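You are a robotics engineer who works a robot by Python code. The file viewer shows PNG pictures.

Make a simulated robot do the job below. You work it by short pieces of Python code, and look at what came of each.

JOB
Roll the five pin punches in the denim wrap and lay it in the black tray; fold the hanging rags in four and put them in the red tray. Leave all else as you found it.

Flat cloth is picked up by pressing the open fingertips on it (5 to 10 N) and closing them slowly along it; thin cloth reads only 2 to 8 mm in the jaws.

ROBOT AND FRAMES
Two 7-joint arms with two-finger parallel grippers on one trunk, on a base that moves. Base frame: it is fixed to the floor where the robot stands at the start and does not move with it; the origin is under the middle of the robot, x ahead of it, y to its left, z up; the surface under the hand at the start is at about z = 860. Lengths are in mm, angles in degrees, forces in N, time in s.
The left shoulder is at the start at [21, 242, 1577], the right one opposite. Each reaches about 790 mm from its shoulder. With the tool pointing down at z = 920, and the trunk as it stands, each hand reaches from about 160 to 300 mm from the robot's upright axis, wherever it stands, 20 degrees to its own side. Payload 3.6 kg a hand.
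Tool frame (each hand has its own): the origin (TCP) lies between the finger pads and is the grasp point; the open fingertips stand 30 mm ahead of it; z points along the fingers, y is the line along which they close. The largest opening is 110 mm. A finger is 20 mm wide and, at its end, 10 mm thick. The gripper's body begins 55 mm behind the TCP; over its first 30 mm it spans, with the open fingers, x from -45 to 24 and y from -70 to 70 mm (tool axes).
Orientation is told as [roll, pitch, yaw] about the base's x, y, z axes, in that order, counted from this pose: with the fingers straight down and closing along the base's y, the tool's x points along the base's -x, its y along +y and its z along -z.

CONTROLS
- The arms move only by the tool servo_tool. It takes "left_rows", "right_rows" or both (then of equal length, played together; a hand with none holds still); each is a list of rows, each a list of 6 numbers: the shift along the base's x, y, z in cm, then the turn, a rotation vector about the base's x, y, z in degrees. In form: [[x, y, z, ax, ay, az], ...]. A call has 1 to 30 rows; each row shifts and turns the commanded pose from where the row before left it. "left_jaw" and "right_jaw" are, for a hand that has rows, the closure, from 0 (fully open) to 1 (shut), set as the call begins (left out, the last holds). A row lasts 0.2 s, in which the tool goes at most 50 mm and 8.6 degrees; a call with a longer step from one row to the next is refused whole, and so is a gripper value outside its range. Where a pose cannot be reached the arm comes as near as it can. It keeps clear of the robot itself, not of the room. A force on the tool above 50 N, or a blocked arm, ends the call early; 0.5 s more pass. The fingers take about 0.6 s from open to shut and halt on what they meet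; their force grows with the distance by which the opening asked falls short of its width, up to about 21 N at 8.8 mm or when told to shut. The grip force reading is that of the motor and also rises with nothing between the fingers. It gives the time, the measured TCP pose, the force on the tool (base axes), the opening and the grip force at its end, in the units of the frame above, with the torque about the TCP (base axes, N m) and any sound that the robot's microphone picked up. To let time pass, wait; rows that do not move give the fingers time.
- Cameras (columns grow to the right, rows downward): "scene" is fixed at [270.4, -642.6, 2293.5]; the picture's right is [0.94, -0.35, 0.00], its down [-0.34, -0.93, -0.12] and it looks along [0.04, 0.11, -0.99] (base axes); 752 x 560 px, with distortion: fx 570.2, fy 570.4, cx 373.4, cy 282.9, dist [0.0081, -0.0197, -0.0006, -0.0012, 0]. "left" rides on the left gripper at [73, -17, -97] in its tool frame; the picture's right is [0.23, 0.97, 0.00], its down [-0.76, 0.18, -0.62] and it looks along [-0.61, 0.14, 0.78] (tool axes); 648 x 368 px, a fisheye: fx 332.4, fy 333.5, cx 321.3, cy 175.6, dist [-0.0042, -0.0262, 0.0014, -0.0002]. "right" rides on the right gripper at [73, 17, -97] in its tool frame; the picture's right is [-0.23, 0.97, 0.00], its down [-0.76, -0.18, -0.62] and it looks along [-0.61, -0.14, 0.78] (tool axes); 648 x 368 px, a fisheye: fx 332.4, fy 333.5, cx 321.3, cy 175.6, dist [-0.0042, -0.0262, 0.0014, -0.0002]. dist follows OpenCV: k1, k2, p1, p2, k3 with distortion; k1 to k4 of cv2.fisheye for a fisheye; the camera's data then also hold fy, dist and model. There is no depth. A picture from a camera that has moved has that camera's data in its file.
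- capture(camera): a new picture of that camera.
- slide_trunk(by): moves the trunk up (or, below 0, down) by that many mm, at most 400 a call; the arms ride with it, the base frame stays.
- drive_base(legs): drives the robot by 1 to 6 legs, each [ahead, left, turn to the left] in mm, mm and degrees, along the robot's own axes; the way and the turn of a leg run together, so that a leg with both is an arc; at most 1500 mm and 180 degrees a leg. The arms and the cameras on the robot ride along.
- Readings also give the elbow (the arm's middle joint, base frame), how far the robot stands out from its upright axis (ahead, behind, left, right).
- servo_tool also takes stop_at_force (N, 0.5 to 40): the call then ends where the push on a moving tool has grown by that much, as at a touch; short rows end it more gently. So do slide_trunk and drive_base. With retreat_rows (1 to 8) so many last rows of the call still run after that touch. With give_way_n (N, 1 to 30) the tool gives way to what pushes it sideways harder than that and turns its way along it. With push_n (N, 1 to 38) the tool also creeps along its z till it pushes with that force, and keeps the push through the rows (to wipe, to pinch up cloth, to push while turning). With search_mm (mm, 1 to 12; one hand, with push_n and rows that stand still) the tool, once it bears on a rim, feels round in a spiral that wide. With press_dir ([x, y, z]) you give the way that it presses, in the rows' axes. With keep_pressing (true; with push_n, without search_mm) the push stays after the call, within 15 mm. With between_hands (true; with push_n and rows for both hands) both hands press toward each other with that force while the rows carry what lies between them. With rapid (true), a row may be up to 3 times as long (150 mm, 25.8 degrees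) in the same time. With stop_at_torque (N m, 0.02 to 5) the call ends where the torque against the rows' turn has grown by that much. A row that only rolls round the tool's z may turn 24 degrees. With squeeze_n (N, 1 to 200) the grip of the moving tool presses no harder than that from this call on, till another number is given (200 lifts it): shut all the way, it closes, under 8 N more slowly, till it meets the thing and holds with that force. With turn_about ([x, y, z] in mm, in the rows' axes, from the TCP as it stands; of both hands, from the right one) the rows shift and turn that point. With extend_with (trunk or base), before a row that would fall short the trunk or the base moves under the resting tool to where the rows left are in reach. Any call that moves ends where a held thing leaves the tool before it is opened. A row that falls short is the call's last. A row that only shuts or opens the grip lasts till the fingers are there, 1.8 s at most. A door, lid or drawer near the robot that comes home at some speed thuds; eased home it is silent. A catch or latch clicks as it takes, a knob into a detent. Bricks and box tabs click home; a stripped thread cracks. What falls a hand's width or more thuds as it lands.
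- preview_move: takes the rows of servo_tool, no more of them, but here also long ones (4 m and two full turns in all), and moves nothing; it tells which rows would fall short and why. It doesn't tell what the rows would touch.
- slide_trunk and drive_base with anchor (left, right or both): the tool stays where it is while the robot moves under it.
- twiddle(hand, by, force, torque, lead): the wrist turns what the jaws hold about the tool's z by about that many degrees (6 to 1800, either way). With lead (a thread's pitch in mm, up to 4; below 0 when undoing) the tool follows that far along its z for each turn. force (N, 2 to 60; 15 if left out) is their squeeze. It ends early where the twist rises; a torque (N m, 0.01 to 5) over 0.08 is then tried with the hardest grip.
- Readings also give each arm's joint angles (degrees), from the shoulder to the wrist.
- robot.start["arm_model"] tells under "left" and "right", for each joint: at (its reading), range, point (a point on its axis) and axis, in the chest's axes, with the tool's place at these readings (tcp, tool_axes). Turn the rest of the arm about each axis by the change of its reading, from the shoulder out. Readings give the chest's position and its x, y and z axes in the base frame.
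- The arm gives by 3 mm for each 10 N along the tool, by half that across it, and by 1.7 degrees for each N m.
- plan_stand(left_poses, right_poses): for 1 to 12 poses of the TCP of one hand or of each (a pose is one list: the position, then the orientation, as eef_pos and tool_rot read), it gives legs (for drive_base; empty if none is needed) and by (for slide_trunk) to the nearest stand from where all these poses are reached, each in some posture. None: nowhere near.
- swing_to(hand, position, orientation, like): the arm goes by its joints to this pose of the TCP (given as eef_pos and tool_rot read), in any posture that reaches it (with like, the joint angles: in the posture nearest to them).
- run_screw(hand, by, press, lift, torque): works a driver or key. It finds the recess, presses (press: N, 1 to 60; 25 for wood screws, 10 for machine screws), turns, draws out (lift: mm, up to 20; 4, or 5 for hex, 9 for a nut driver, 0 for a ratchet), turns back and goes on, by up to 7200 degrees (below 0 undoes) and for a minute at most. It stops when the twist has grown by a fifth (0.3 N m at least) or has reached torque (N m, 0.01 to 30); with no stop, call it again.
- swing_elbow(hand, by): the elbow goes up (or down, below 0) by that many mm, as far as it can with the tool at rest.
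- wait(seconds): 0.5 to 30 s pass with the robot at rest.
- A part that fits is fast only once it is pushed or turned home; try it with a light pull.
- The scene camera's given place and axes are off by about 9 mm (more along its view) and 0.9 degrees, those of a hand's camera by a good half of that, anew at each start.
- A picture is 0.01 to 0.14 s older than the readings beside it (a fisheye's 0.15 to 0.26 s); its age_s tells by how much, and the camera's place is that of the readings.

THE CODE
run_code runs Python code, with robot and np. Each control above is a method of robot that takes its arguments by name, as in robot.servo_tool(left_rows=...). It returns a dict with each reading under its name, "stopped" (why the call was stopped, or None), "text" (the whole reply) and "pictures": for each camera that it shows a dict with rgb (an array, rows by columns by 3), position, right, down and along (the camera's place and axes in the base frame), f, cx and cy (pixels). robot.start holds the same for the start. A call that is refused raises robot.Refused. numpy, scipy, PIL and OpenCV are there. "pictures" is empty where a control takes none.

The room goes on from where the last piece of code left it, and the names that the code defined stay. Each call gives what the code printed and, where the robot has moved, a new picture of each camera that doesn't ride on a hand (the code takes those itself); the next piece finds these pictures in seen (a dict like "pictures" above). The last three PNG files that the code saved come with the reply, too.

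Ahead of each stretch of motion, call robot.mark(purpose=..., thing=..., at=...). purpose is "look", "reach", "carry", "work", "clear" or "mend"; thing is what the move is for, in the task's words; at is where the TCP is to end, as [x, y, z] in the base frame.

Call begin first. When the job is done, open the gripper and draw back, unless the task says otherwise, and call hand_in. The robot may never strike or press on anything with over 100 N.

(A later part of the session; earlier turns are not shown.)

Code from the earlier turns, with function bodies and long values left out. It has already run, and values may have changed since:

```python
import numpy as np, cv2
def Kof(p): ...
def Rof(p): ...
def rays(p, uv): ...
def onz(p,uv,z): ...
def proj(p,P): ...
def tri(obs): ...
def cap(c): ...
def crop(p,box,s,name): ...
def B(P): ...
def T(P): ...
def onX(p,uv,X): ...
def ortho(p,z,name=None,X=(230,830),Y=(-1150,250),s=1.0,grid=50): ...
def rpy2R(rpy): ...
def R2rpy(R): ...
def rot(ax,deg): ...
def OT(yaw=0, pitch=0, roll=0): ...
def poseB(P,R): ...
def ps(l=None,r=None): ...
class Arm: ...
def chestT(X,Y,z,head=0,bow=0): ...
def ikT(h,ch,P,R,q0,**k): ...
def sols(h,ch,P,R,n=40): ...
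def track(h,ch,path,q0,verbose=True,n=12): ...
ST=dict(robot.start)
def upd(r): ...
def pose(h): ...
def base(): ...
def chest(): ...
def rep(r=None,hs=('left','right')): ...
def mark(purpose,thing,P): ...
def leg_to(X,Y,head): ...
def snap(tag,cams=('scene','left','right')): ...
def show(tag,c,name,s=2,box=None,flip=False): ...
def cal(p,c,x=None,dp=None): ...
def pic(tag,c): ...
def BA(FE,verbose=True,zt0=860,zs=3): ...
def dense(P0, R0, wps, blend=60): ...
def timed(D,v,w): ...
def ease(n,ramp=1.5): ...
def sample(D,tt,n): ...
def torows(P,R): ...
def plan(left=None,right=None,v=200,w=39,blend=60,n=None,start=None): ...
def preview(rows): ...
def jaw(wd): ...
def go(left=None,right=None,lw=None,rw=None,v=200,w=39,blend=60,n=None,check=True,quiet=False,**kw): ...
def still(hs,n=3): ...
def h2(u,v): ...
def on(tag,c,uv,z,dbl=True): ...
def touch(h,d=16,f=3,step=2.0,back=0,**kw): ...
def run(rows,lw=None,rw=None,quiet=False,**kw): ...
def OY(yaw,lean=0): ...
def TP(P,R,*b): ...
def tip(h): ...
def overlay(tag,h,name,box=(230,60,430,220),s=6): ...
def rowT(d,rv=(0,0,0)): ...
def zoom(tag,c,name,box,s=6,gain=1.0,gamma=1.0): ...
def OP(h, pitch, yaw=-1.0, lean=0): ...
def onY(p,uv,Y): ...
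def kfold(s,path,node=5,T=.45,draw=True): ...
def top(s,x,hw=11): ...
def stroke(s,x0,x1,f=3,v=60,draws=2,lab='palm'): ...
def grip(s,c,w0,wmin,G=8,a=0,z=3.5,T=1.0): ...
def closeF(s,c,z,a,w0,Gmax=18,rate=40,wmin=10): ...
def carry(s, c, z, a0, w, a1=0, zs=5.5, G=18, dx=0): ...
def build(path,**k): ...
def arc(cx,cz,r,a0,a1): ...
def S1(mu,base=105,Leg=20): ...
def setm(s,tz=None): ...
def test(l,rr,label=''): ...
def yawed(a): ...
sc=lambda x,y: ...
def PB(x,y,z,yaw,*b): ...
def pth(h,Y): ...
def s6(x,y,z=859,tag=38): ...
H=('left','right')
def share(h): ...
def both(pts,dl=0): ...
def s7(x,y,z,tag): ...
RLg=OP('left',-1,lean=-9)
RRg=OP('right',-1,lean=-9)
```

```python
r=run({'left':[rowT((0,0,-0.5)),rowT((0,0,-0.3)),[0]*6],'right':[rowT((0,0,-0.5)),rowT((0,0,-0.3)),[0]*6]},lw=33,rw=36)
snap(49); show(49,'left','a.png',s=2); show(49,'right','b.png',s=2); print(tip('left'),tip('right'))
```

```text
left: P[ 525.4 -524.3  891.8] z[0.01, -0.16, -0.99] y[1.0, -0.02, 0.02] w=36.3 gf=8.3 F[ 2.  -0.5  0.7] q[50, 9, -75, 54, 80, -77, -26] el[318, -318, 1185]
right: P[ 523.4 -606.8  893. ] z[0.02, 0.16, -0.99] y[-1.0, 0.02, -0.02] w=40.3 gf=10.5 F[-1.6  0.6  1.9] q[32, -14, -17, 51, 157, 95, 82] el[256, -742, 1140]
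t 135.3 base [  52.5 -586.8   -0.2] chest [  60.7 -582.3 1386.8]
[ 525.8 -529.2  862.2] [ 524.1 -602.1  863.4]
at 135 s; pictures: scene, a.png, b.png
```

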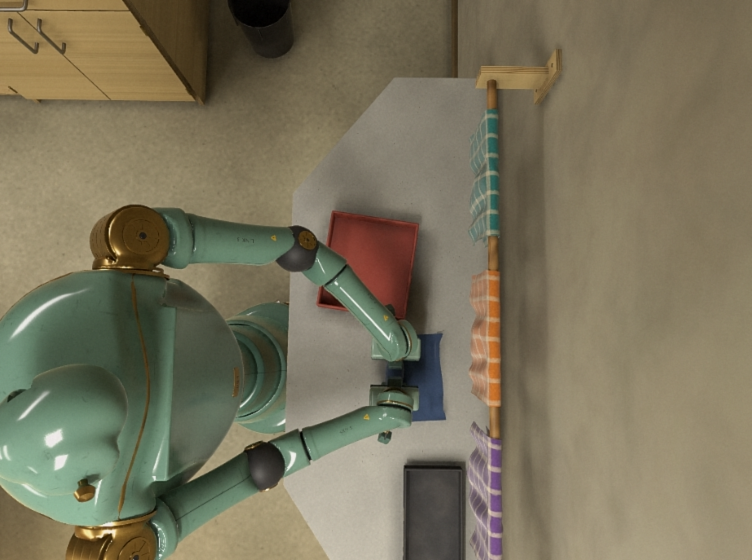

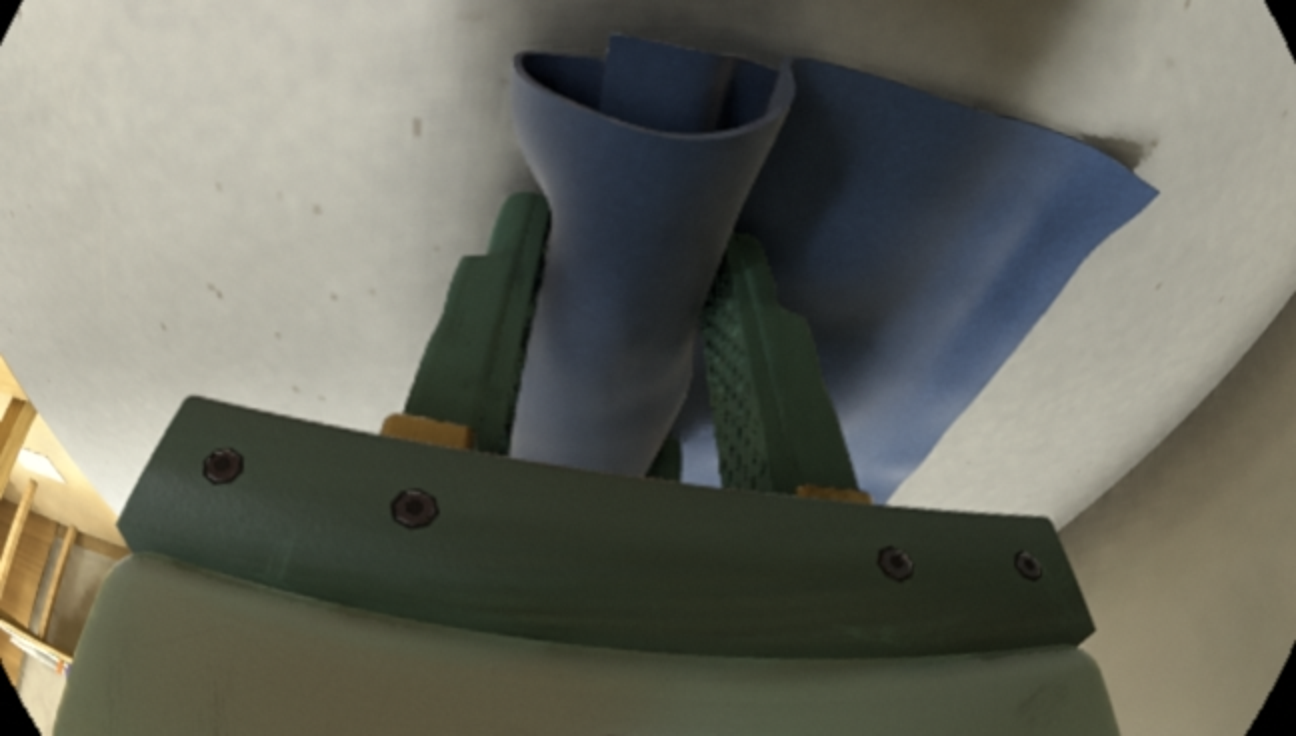

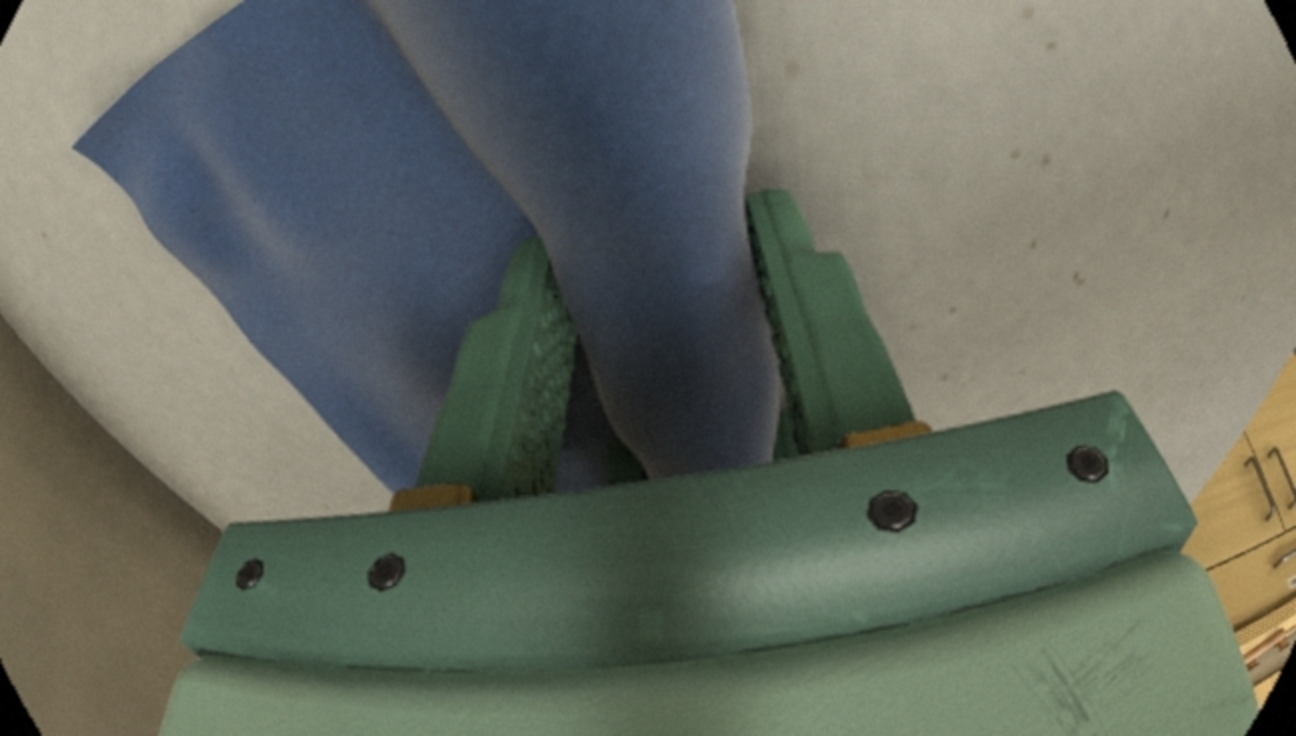

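```python
r=run(still(H,2),lw=29,rw=32)
mark('work','roll: lift the bundle to carry it over its own tail',(522,-566,904))
r=run({h:[rowT((0,0,1)),rowT((-0.3,0,2)),rowT((-0.5,0,3)),rowT((-0.7,0,3)),rowT((-1,0,3)),[0]*6,[0]*6] for h in H})
print([T(np.array(ST[h+'_mean force'])) for h in H])
snap(50); show(50,'left','a.png',s=2); show(50,'right','b.png',s=2); print(tip('left'),tip('right'))
```

```text
left: P[ 525.3 -524.5  891.8] z[0.02, -0.16, -0.99] y[1.0, -0.01, 0.02] w=35.6 gf=16.0 F[2.4 0.4 1.6] q[50, 9, -75, 55, 80, -77, -26] el[318, -317, 1184]
right: P[ 523.6 -606.9  893.1] z[0.02, 0.16, -0.99] y[-1.0, 0.01, -0.02] w=39.9 gf=20.3 F[-2.   0.1  1.8] q[32, -14, -17, 51, 157, 95, 82] el[256, -742, 1140]
t 135.8 base [  52.5 -586.8   -0.2] chest [  60.7 -582.5 1386.8]
NOTE ['stopped in row 4 (right hand): the held thing left the tool; the commanded pose is now the measured one']
STOPPED: stopped in row 4 (right hand): the held thing left the tool; the commanded pose is now the measured one
left: P[ 523.6 -524.4  898.3] z[0.01, -0.16, -0.99] y[1.0, -0.02, 0.02] w=29.4 gf=2.5 F[ 0.  -0.4 -1.1] q[50, 10, -75, 57, 80, -78, -24] el[318, -312, 1185]
right: P[ 522.7 -607.   899.4] z[0.02, 0.16, -0.99] y[-1.0, 0.02, -0.02] w=31.0 gf=1.7 F[-0.1  0.2  0.1] q[31, -13, -17, 54, 156, 98, 82] el[254, -744, 1138]
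t 136.8 base [  52.5 -586.8   -0.2] chest [  61.  -582.5 1386.7]
[array([ 2.2, -0.1,  1.4]), array([-1.8,  0.5,  1.7])]
[ 524.  -529.2  868.7] [ 523.4 -602.2  869.8]
at 137 s; pictures: scene, a.png, b.png
```

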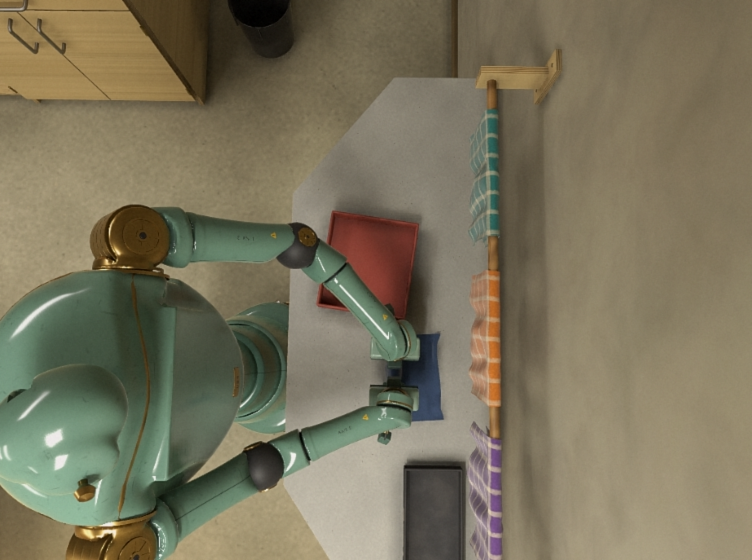

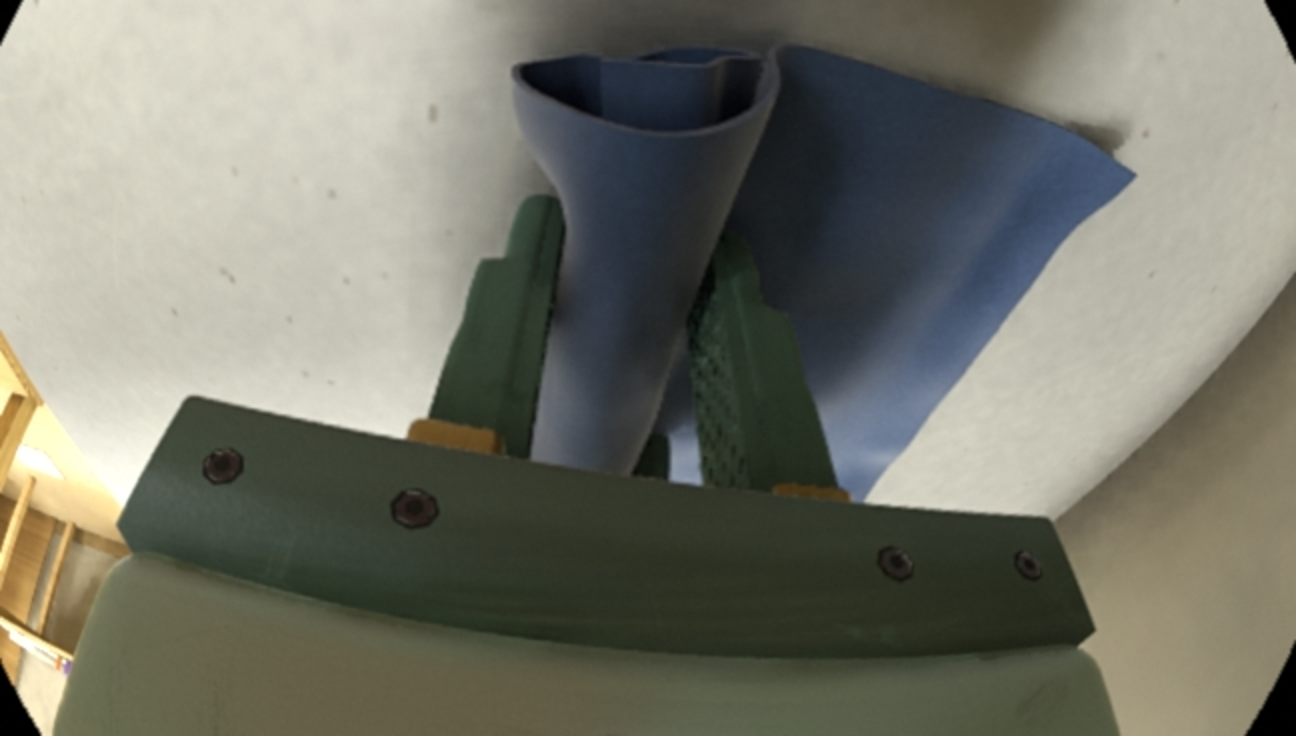

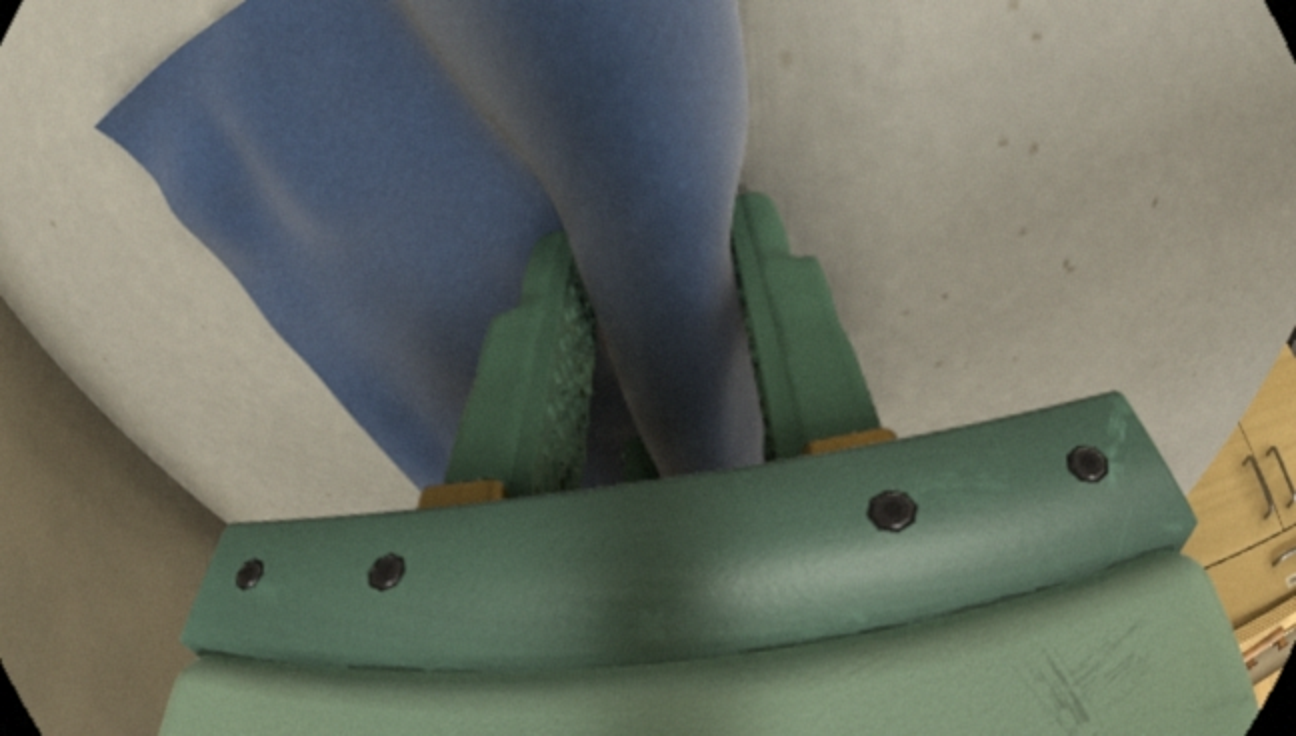

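```python
mark('mend','bundle of punches in the denim wrap',(523,-566,898))
r=run(still(H,3),lw=22,rw=23)
print([T(np.array(ST[h+'_mean force'])) for h in H])
snap(51); show(51,'left','a.png',s=2); show(51,'right','b.png',s=2); print(tip('left'),tip('right'))
zoom(51,'left','c.png',(230,0,430,130),6,gain=1.8,gamma=0.8)
```

```text
left: P[ 524.  -524.6  898.4] z[0.01, -0.16, -0.99] y[1.0, -0.02, 0.02] w=28.4 gf=12.5 F[0.3 0.2 1.3] q[50, 10, -75, 57, 80, -78, -25] el[318, -313, 1186]
right: P[ 522.2 -607.2  900.3] z[0.02, 0.16, -0.99] y[-1.0, 0.01, -0.02] w=28.4 gf=13.5 F[0.  0.2 0.8] q[31, -13, -17, 54, 156, 98, 82] el[254, -744, 1138]
t 138.2 base [  52.5 -586.8   -0.2] chest [  60.7 -582.5 1386.8]
[array([0.5, 0.1, 0.7]), array([-0.5,  0.3,  0.6])]
[ 524.4 -529.4  868.8] [ 522.8 -602.5  870.7]
at 138 s; pictures: scene, a.png, b.png, c.png
```

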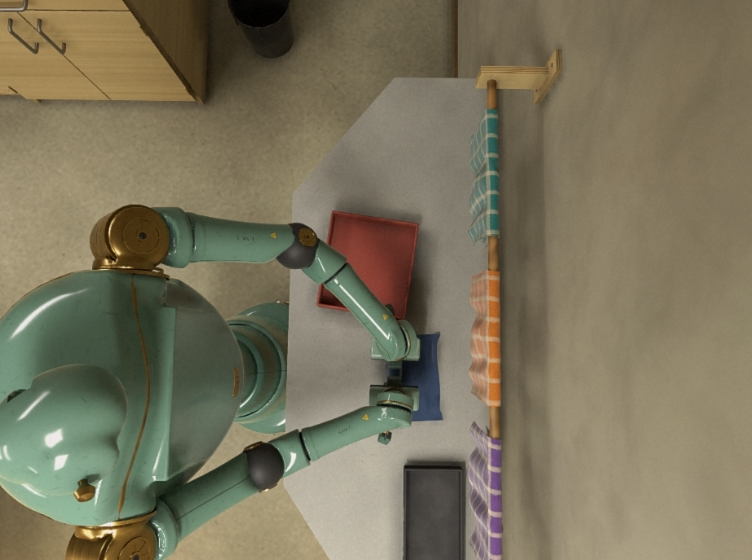

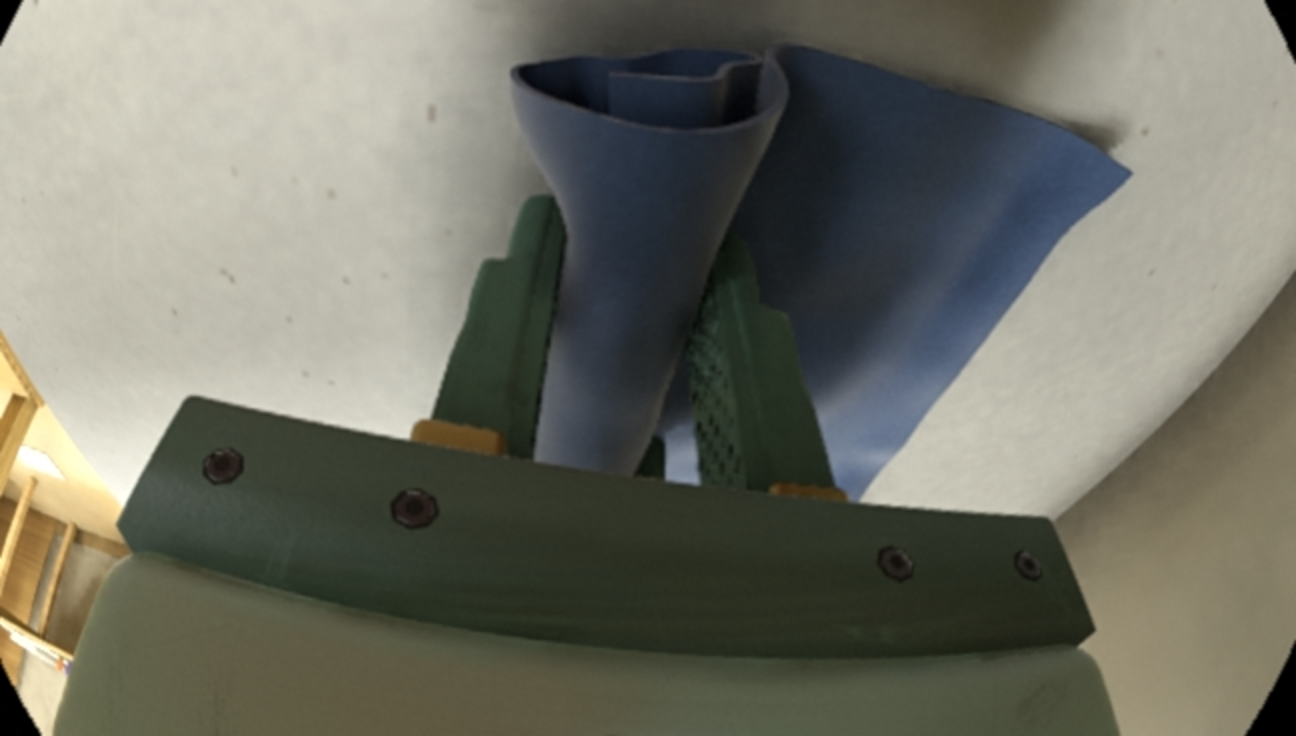

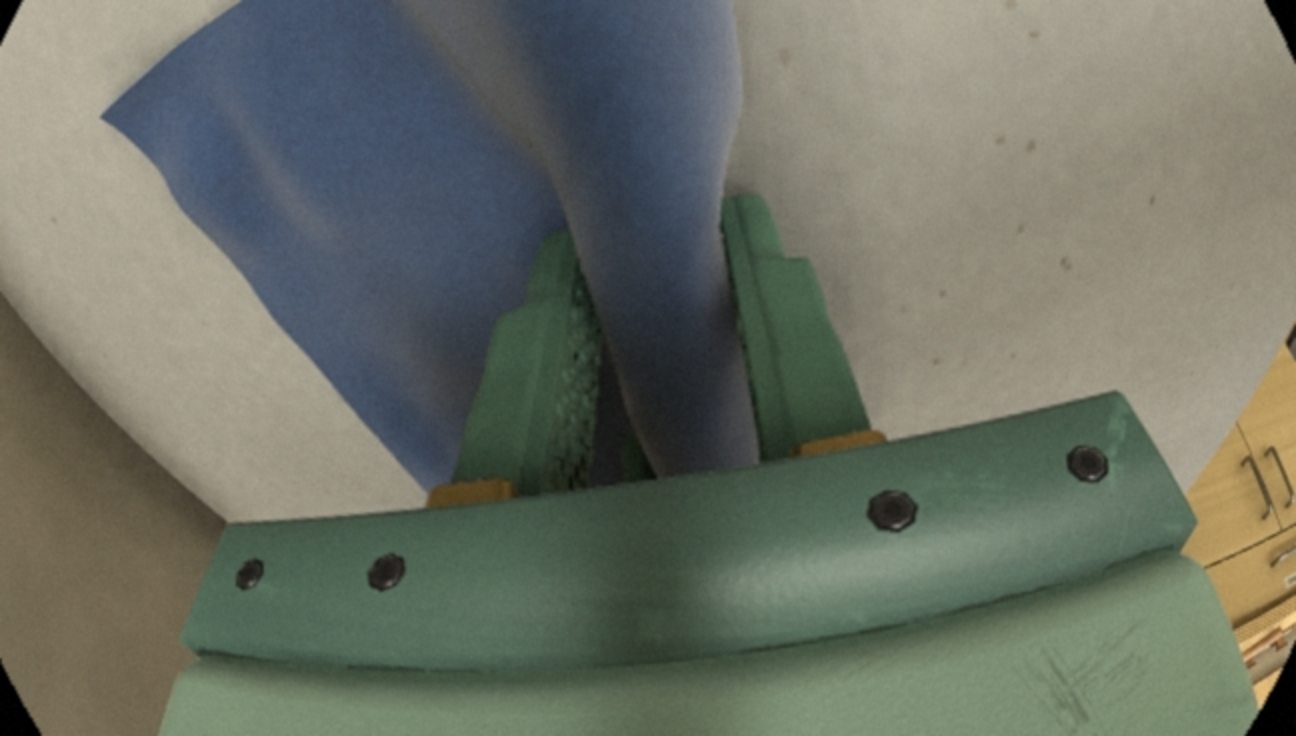

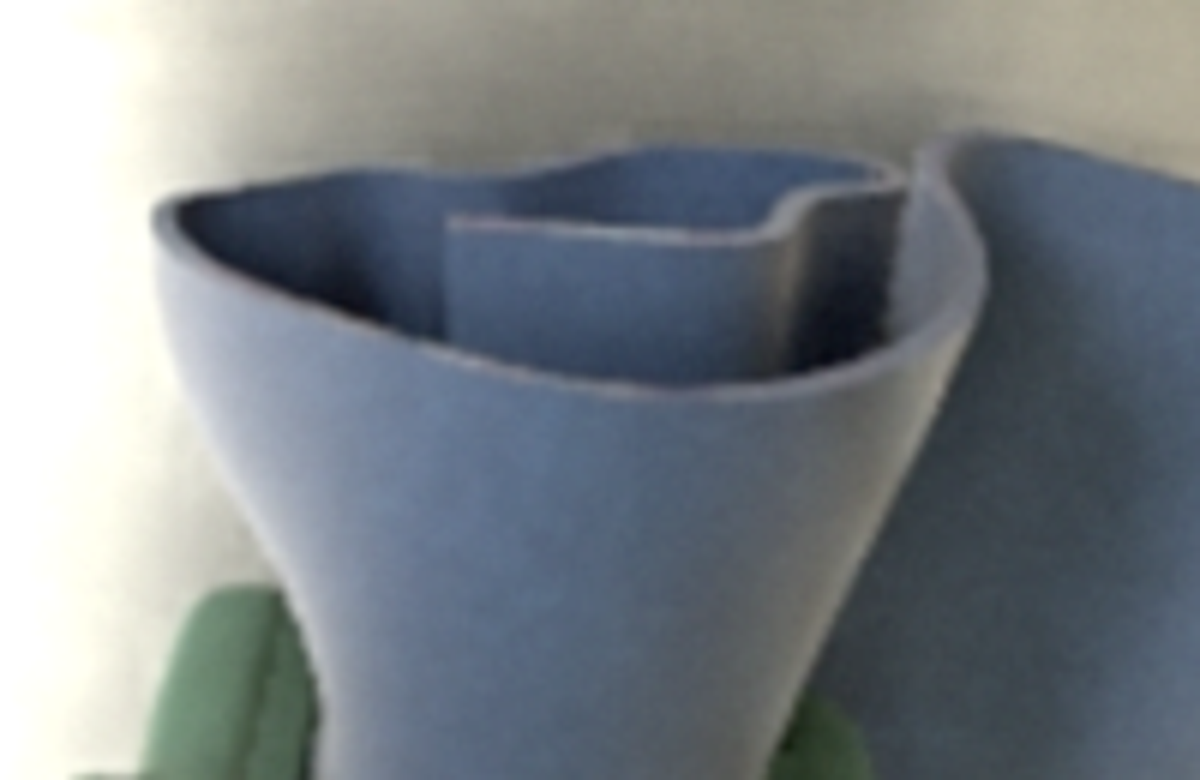

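```python
mark('work','roll: lift the bundle to carry it over its own tail',(520,-566,912))
r=run({h:[rowT((0,0,1.5)),rowT((-0.3,0,2)),rowT((-0.5,0,2.5)),rowT((-0.7,0,3)),rowT((-1,0,3)),rowT((-1,0,3)),[0]*6,[0]*6] for h in H})
print([T(np.array(ST[h+'_mean force'])) for h in H])
snap(52); show(52,'left','a.png',s=2); show(52,'right','b.png',s=2); print(tip('left'),tip('right'))
zoom(52,'left','c.png',(230,0,430,130),6,gain=1.8,gamma=0.8)
```

```text
left: P[ 520.4 -524.4  912.5] z[0.02, -0.16, -0.99] y[1.0, -0.02, 0.02] w=24.8 gf=7.8 F[ 2.3 -0.2 -1. ] q[50, 12, -75, 62, 81, -81, -21] el[319, -302, 1188]
right: P[ 518.8 -607.   913.5] z[0.02, 0.16, -0.99] y[-1.0, 0.01, -0.02] w=27.7 gf=12.7 F[-2.5  0.4 -3.1] q[30, -12, -19, 59, 154, 102, 81] el[248, -748, 1133]
t 139.9 base [  52.5 -586.8   -0.2] chest [  61.2 -582.5 1386.8]
[array([ 1.9, -0.3, -1.1]), array([-2.1,  0.3, -2.9])]
[ 520.9 -529.3  882.9] [ 519.4 -602.3  883.9]
at 140 s; pictures: scene, a.png, b.png, c.png
```

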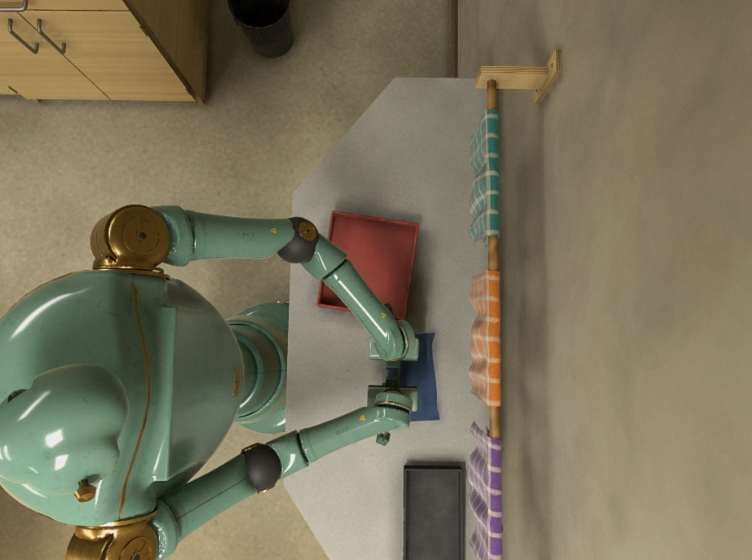

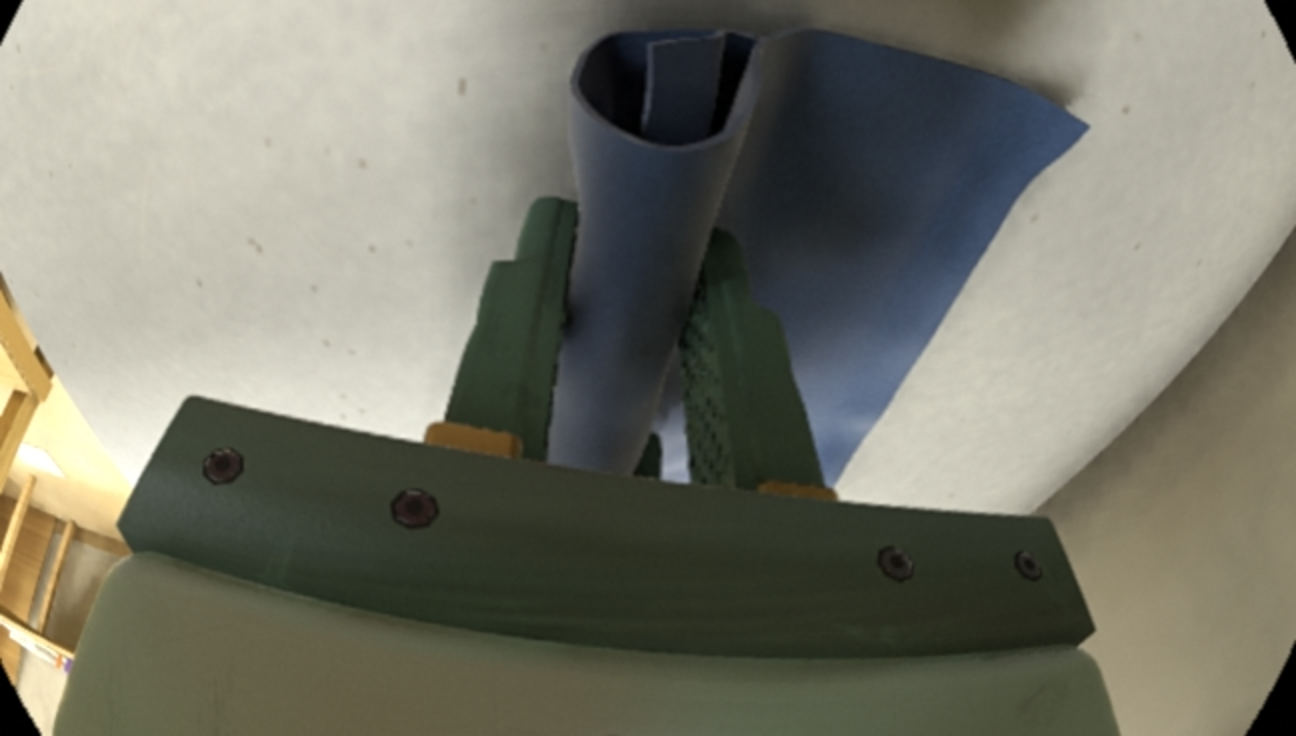

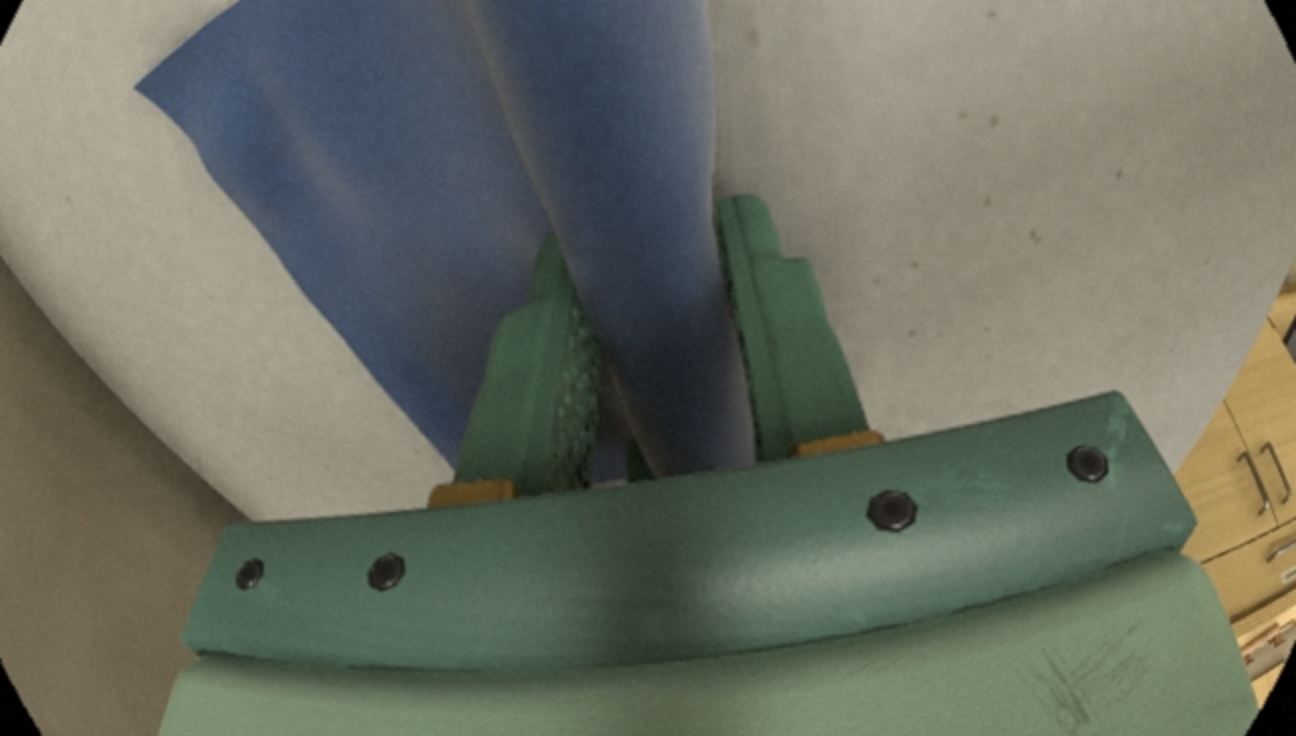

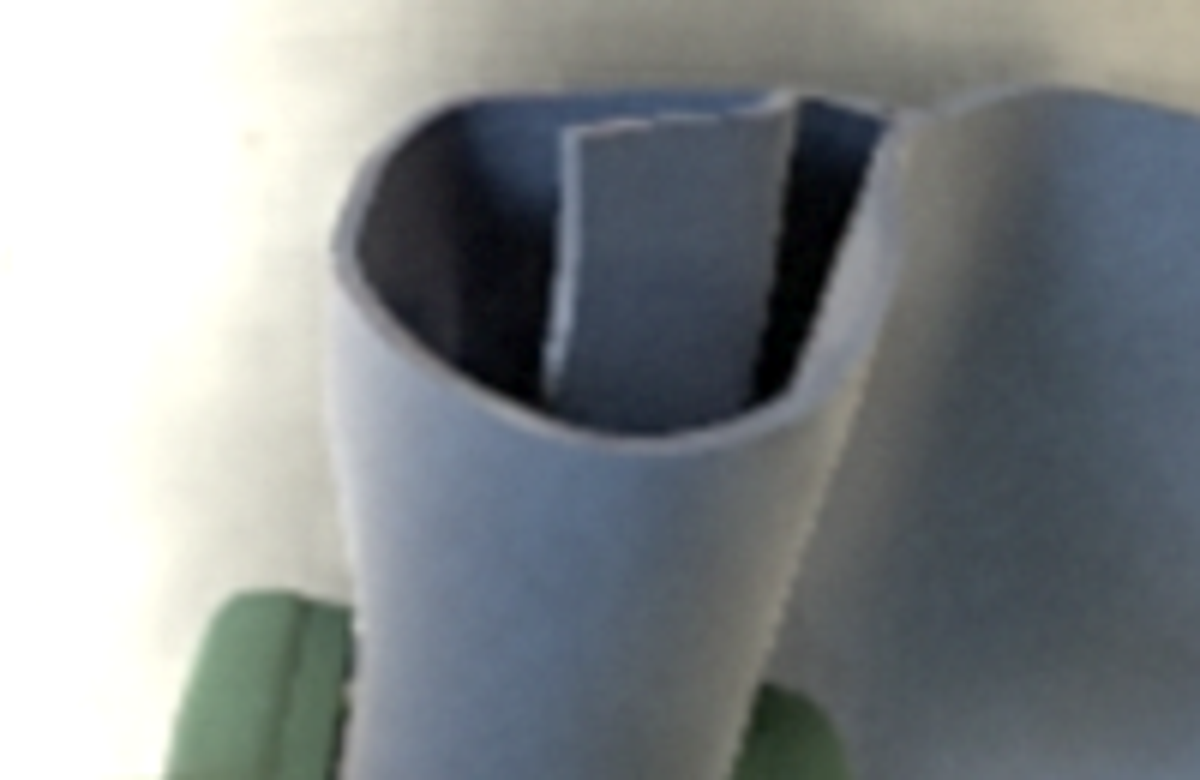

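```python
mark('work','roll: lift the bundle to carry it over its own tail',(510,-566,932))
r=run({h:[[0]*6,rowT((-0.5,0,2)),rowT((-1,0,3)),rowT((-1.5,0,4)),rowT((-2,0,4)),rowT((-2,0,4)),rowT((-2,0,3)),[0]*6,[0]*6,[0]*6] for h in H},lw=19)
print([T(np.array(ST[h+'_mean force'])) for h in H])
snap(53); show(53,'left','a.png',s=2); show(53,'right','b.png',s=2); print(tip('left'),tip('right'))
zoom(53,'left','c.png',(230,0,430,130),6,gain=1.8,gamma=0.8)
```

```text
left: P[ 511.5 -524.3  931.9] z[0.02, -0.16, -0.99] y[1.0, -0.01, 0.02] w=24.4 gf=11.7 F[ 2.4 -0.3 -2.1] q[51, 15, -75, 70, 82, -84, -15] el[320, -286, 1192]
right: P[ 509.7 -606.7  933. ] z[0.02, 0.16, -0.99] y[-1.0, 0.01, -0.02] w=28.1 gf=12.4 F[-2.3  0.1 -4.2] q[28, -11, -21, 66, 152, 110, 79] el[241, -753, 1127]
t 142.4 base [  52.5 -586.8   -0.2] chest [  61.3 -582.5 1386.8]
[array([ 2.3,  0. , -2.3]), array([-2.4,  0.1, -4.1])]
[ 512.  -529.2  902.3] [ 510.3 -602.   903.4]
at 143 s; pictures: scene, a.png, b.png, c.png
```

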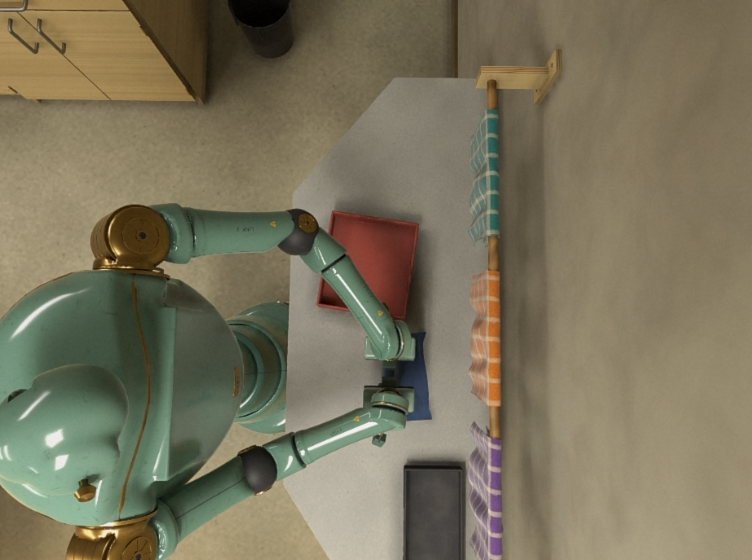

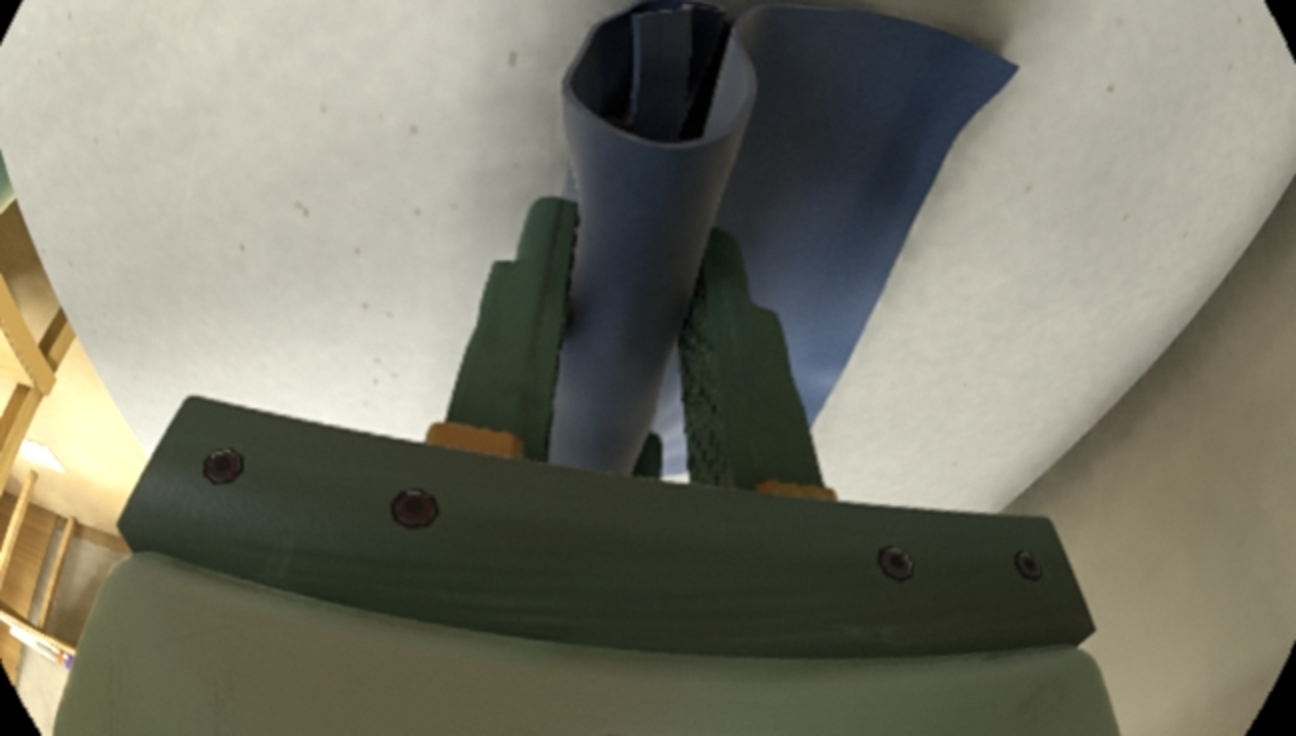

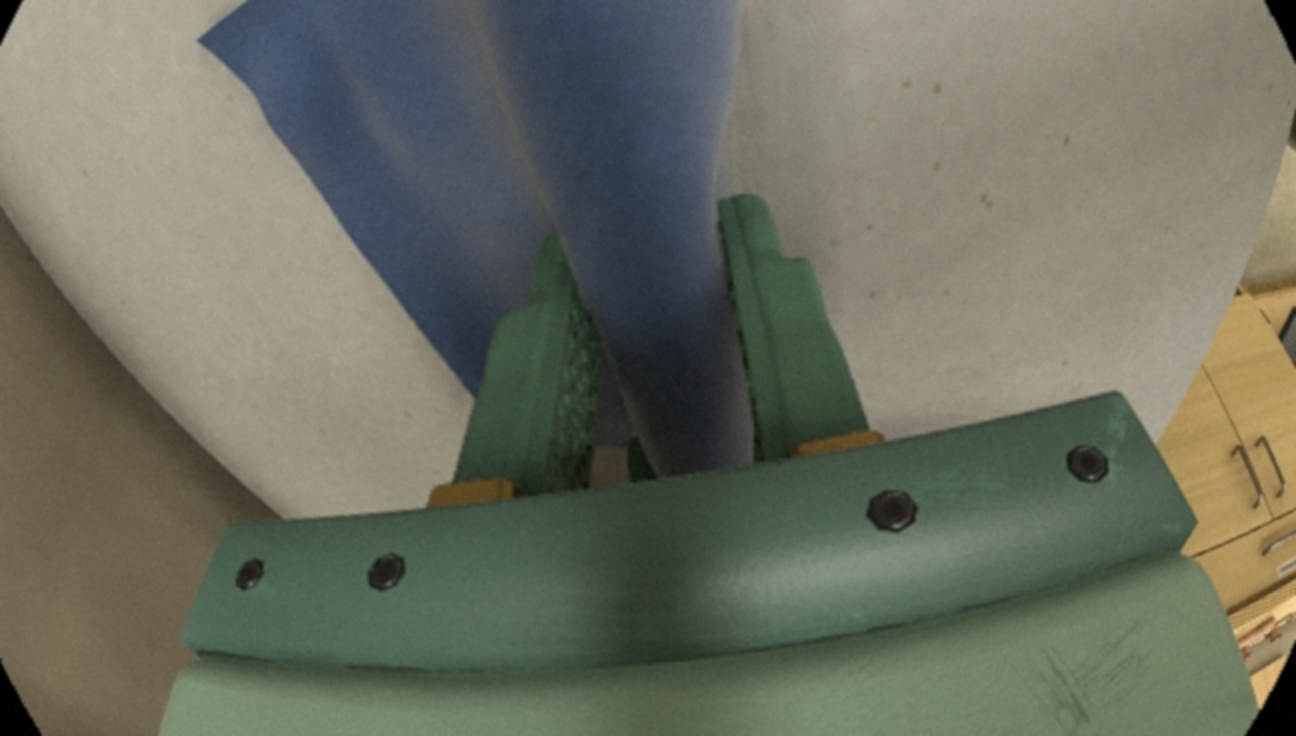

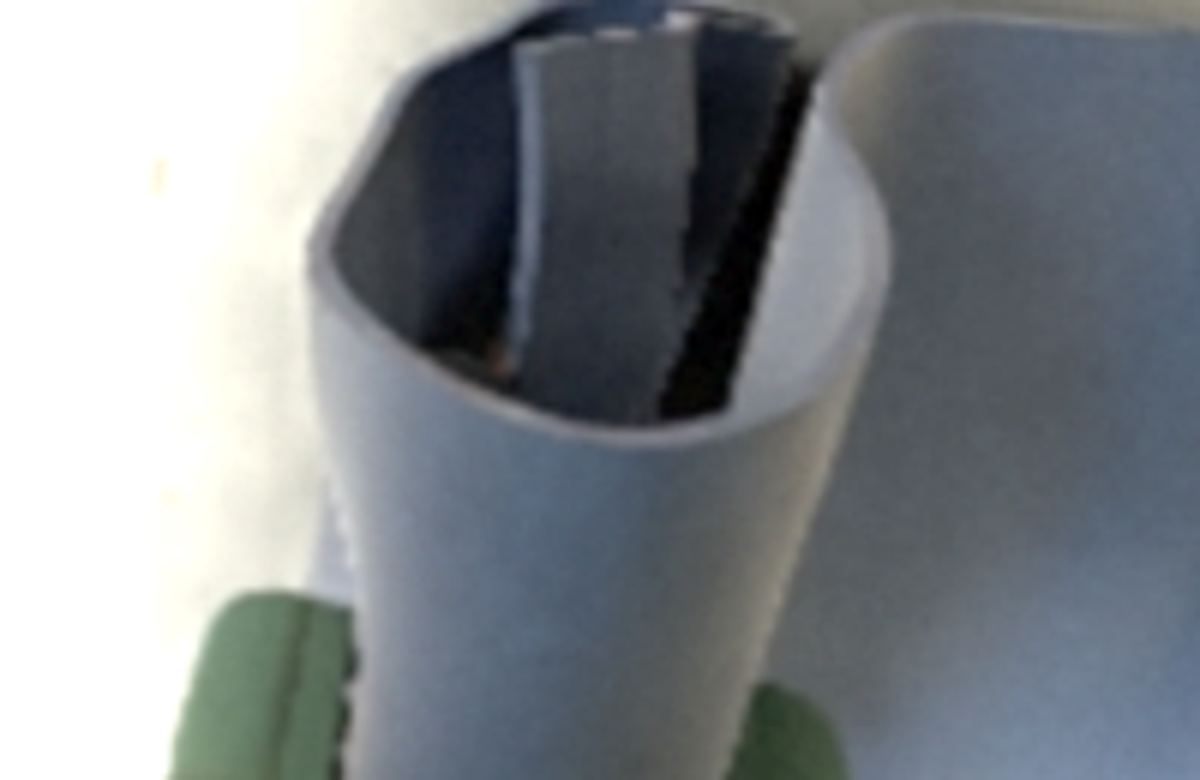

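```python
mark('mend','roll: take up the slack of the first turn',(498,-566,920))
r=run({h:[rowT((-2,0,-2)),rowT((-4,0,-4)),rowT((-4,0,-4)),rowT((-2,0,-2)),[0]*6,[0]*6,[0]*6] for h in H})
print([T(np.array(ST[h+'_mean force'])) for h in H])
snap(54); show(54,'left','a.png',s=2); show(54,'right','b.png',s=2); print(tip('left'),tip('right'))
zoom(54,'left','c.png',(230,0,430,130),6,gain=1.8,gamma=0.8)
```

```text
left: P[ 499.4 -524.4  920.9] z[0.02, -0.16, -0.99] y[1.0, -0.01, 0.02] w=24.4 gf=11.0 F[ 2.3 -0.7 -1.1] q[50, 16, -76, 71, 80, -83, -14] el[313, -283, 1186]
right: P[ 497.8 -606.7  921.9] z[0.02, 0.16, -0.99] y[-1.0, 0.01, -0.02] w=28.1 gf=12.9 F[-2.4  1.  -2.9] q[26, -11, -21, 68, 152, 108, 80] el[229, -753, 1120]
t 144.1 base [  52.5 -586.8   -0.2] chest [  61.2 -582.5 1386.8]
[array([ 2.2, -0.7, -1.1]), array([-2.1,  1.2, -3. ])]
[ 499.9 -529.2  891.3] [ 498.4 -602.   892.3]
at 144 s; pictures: scene, a.png, b.png, c.png
```

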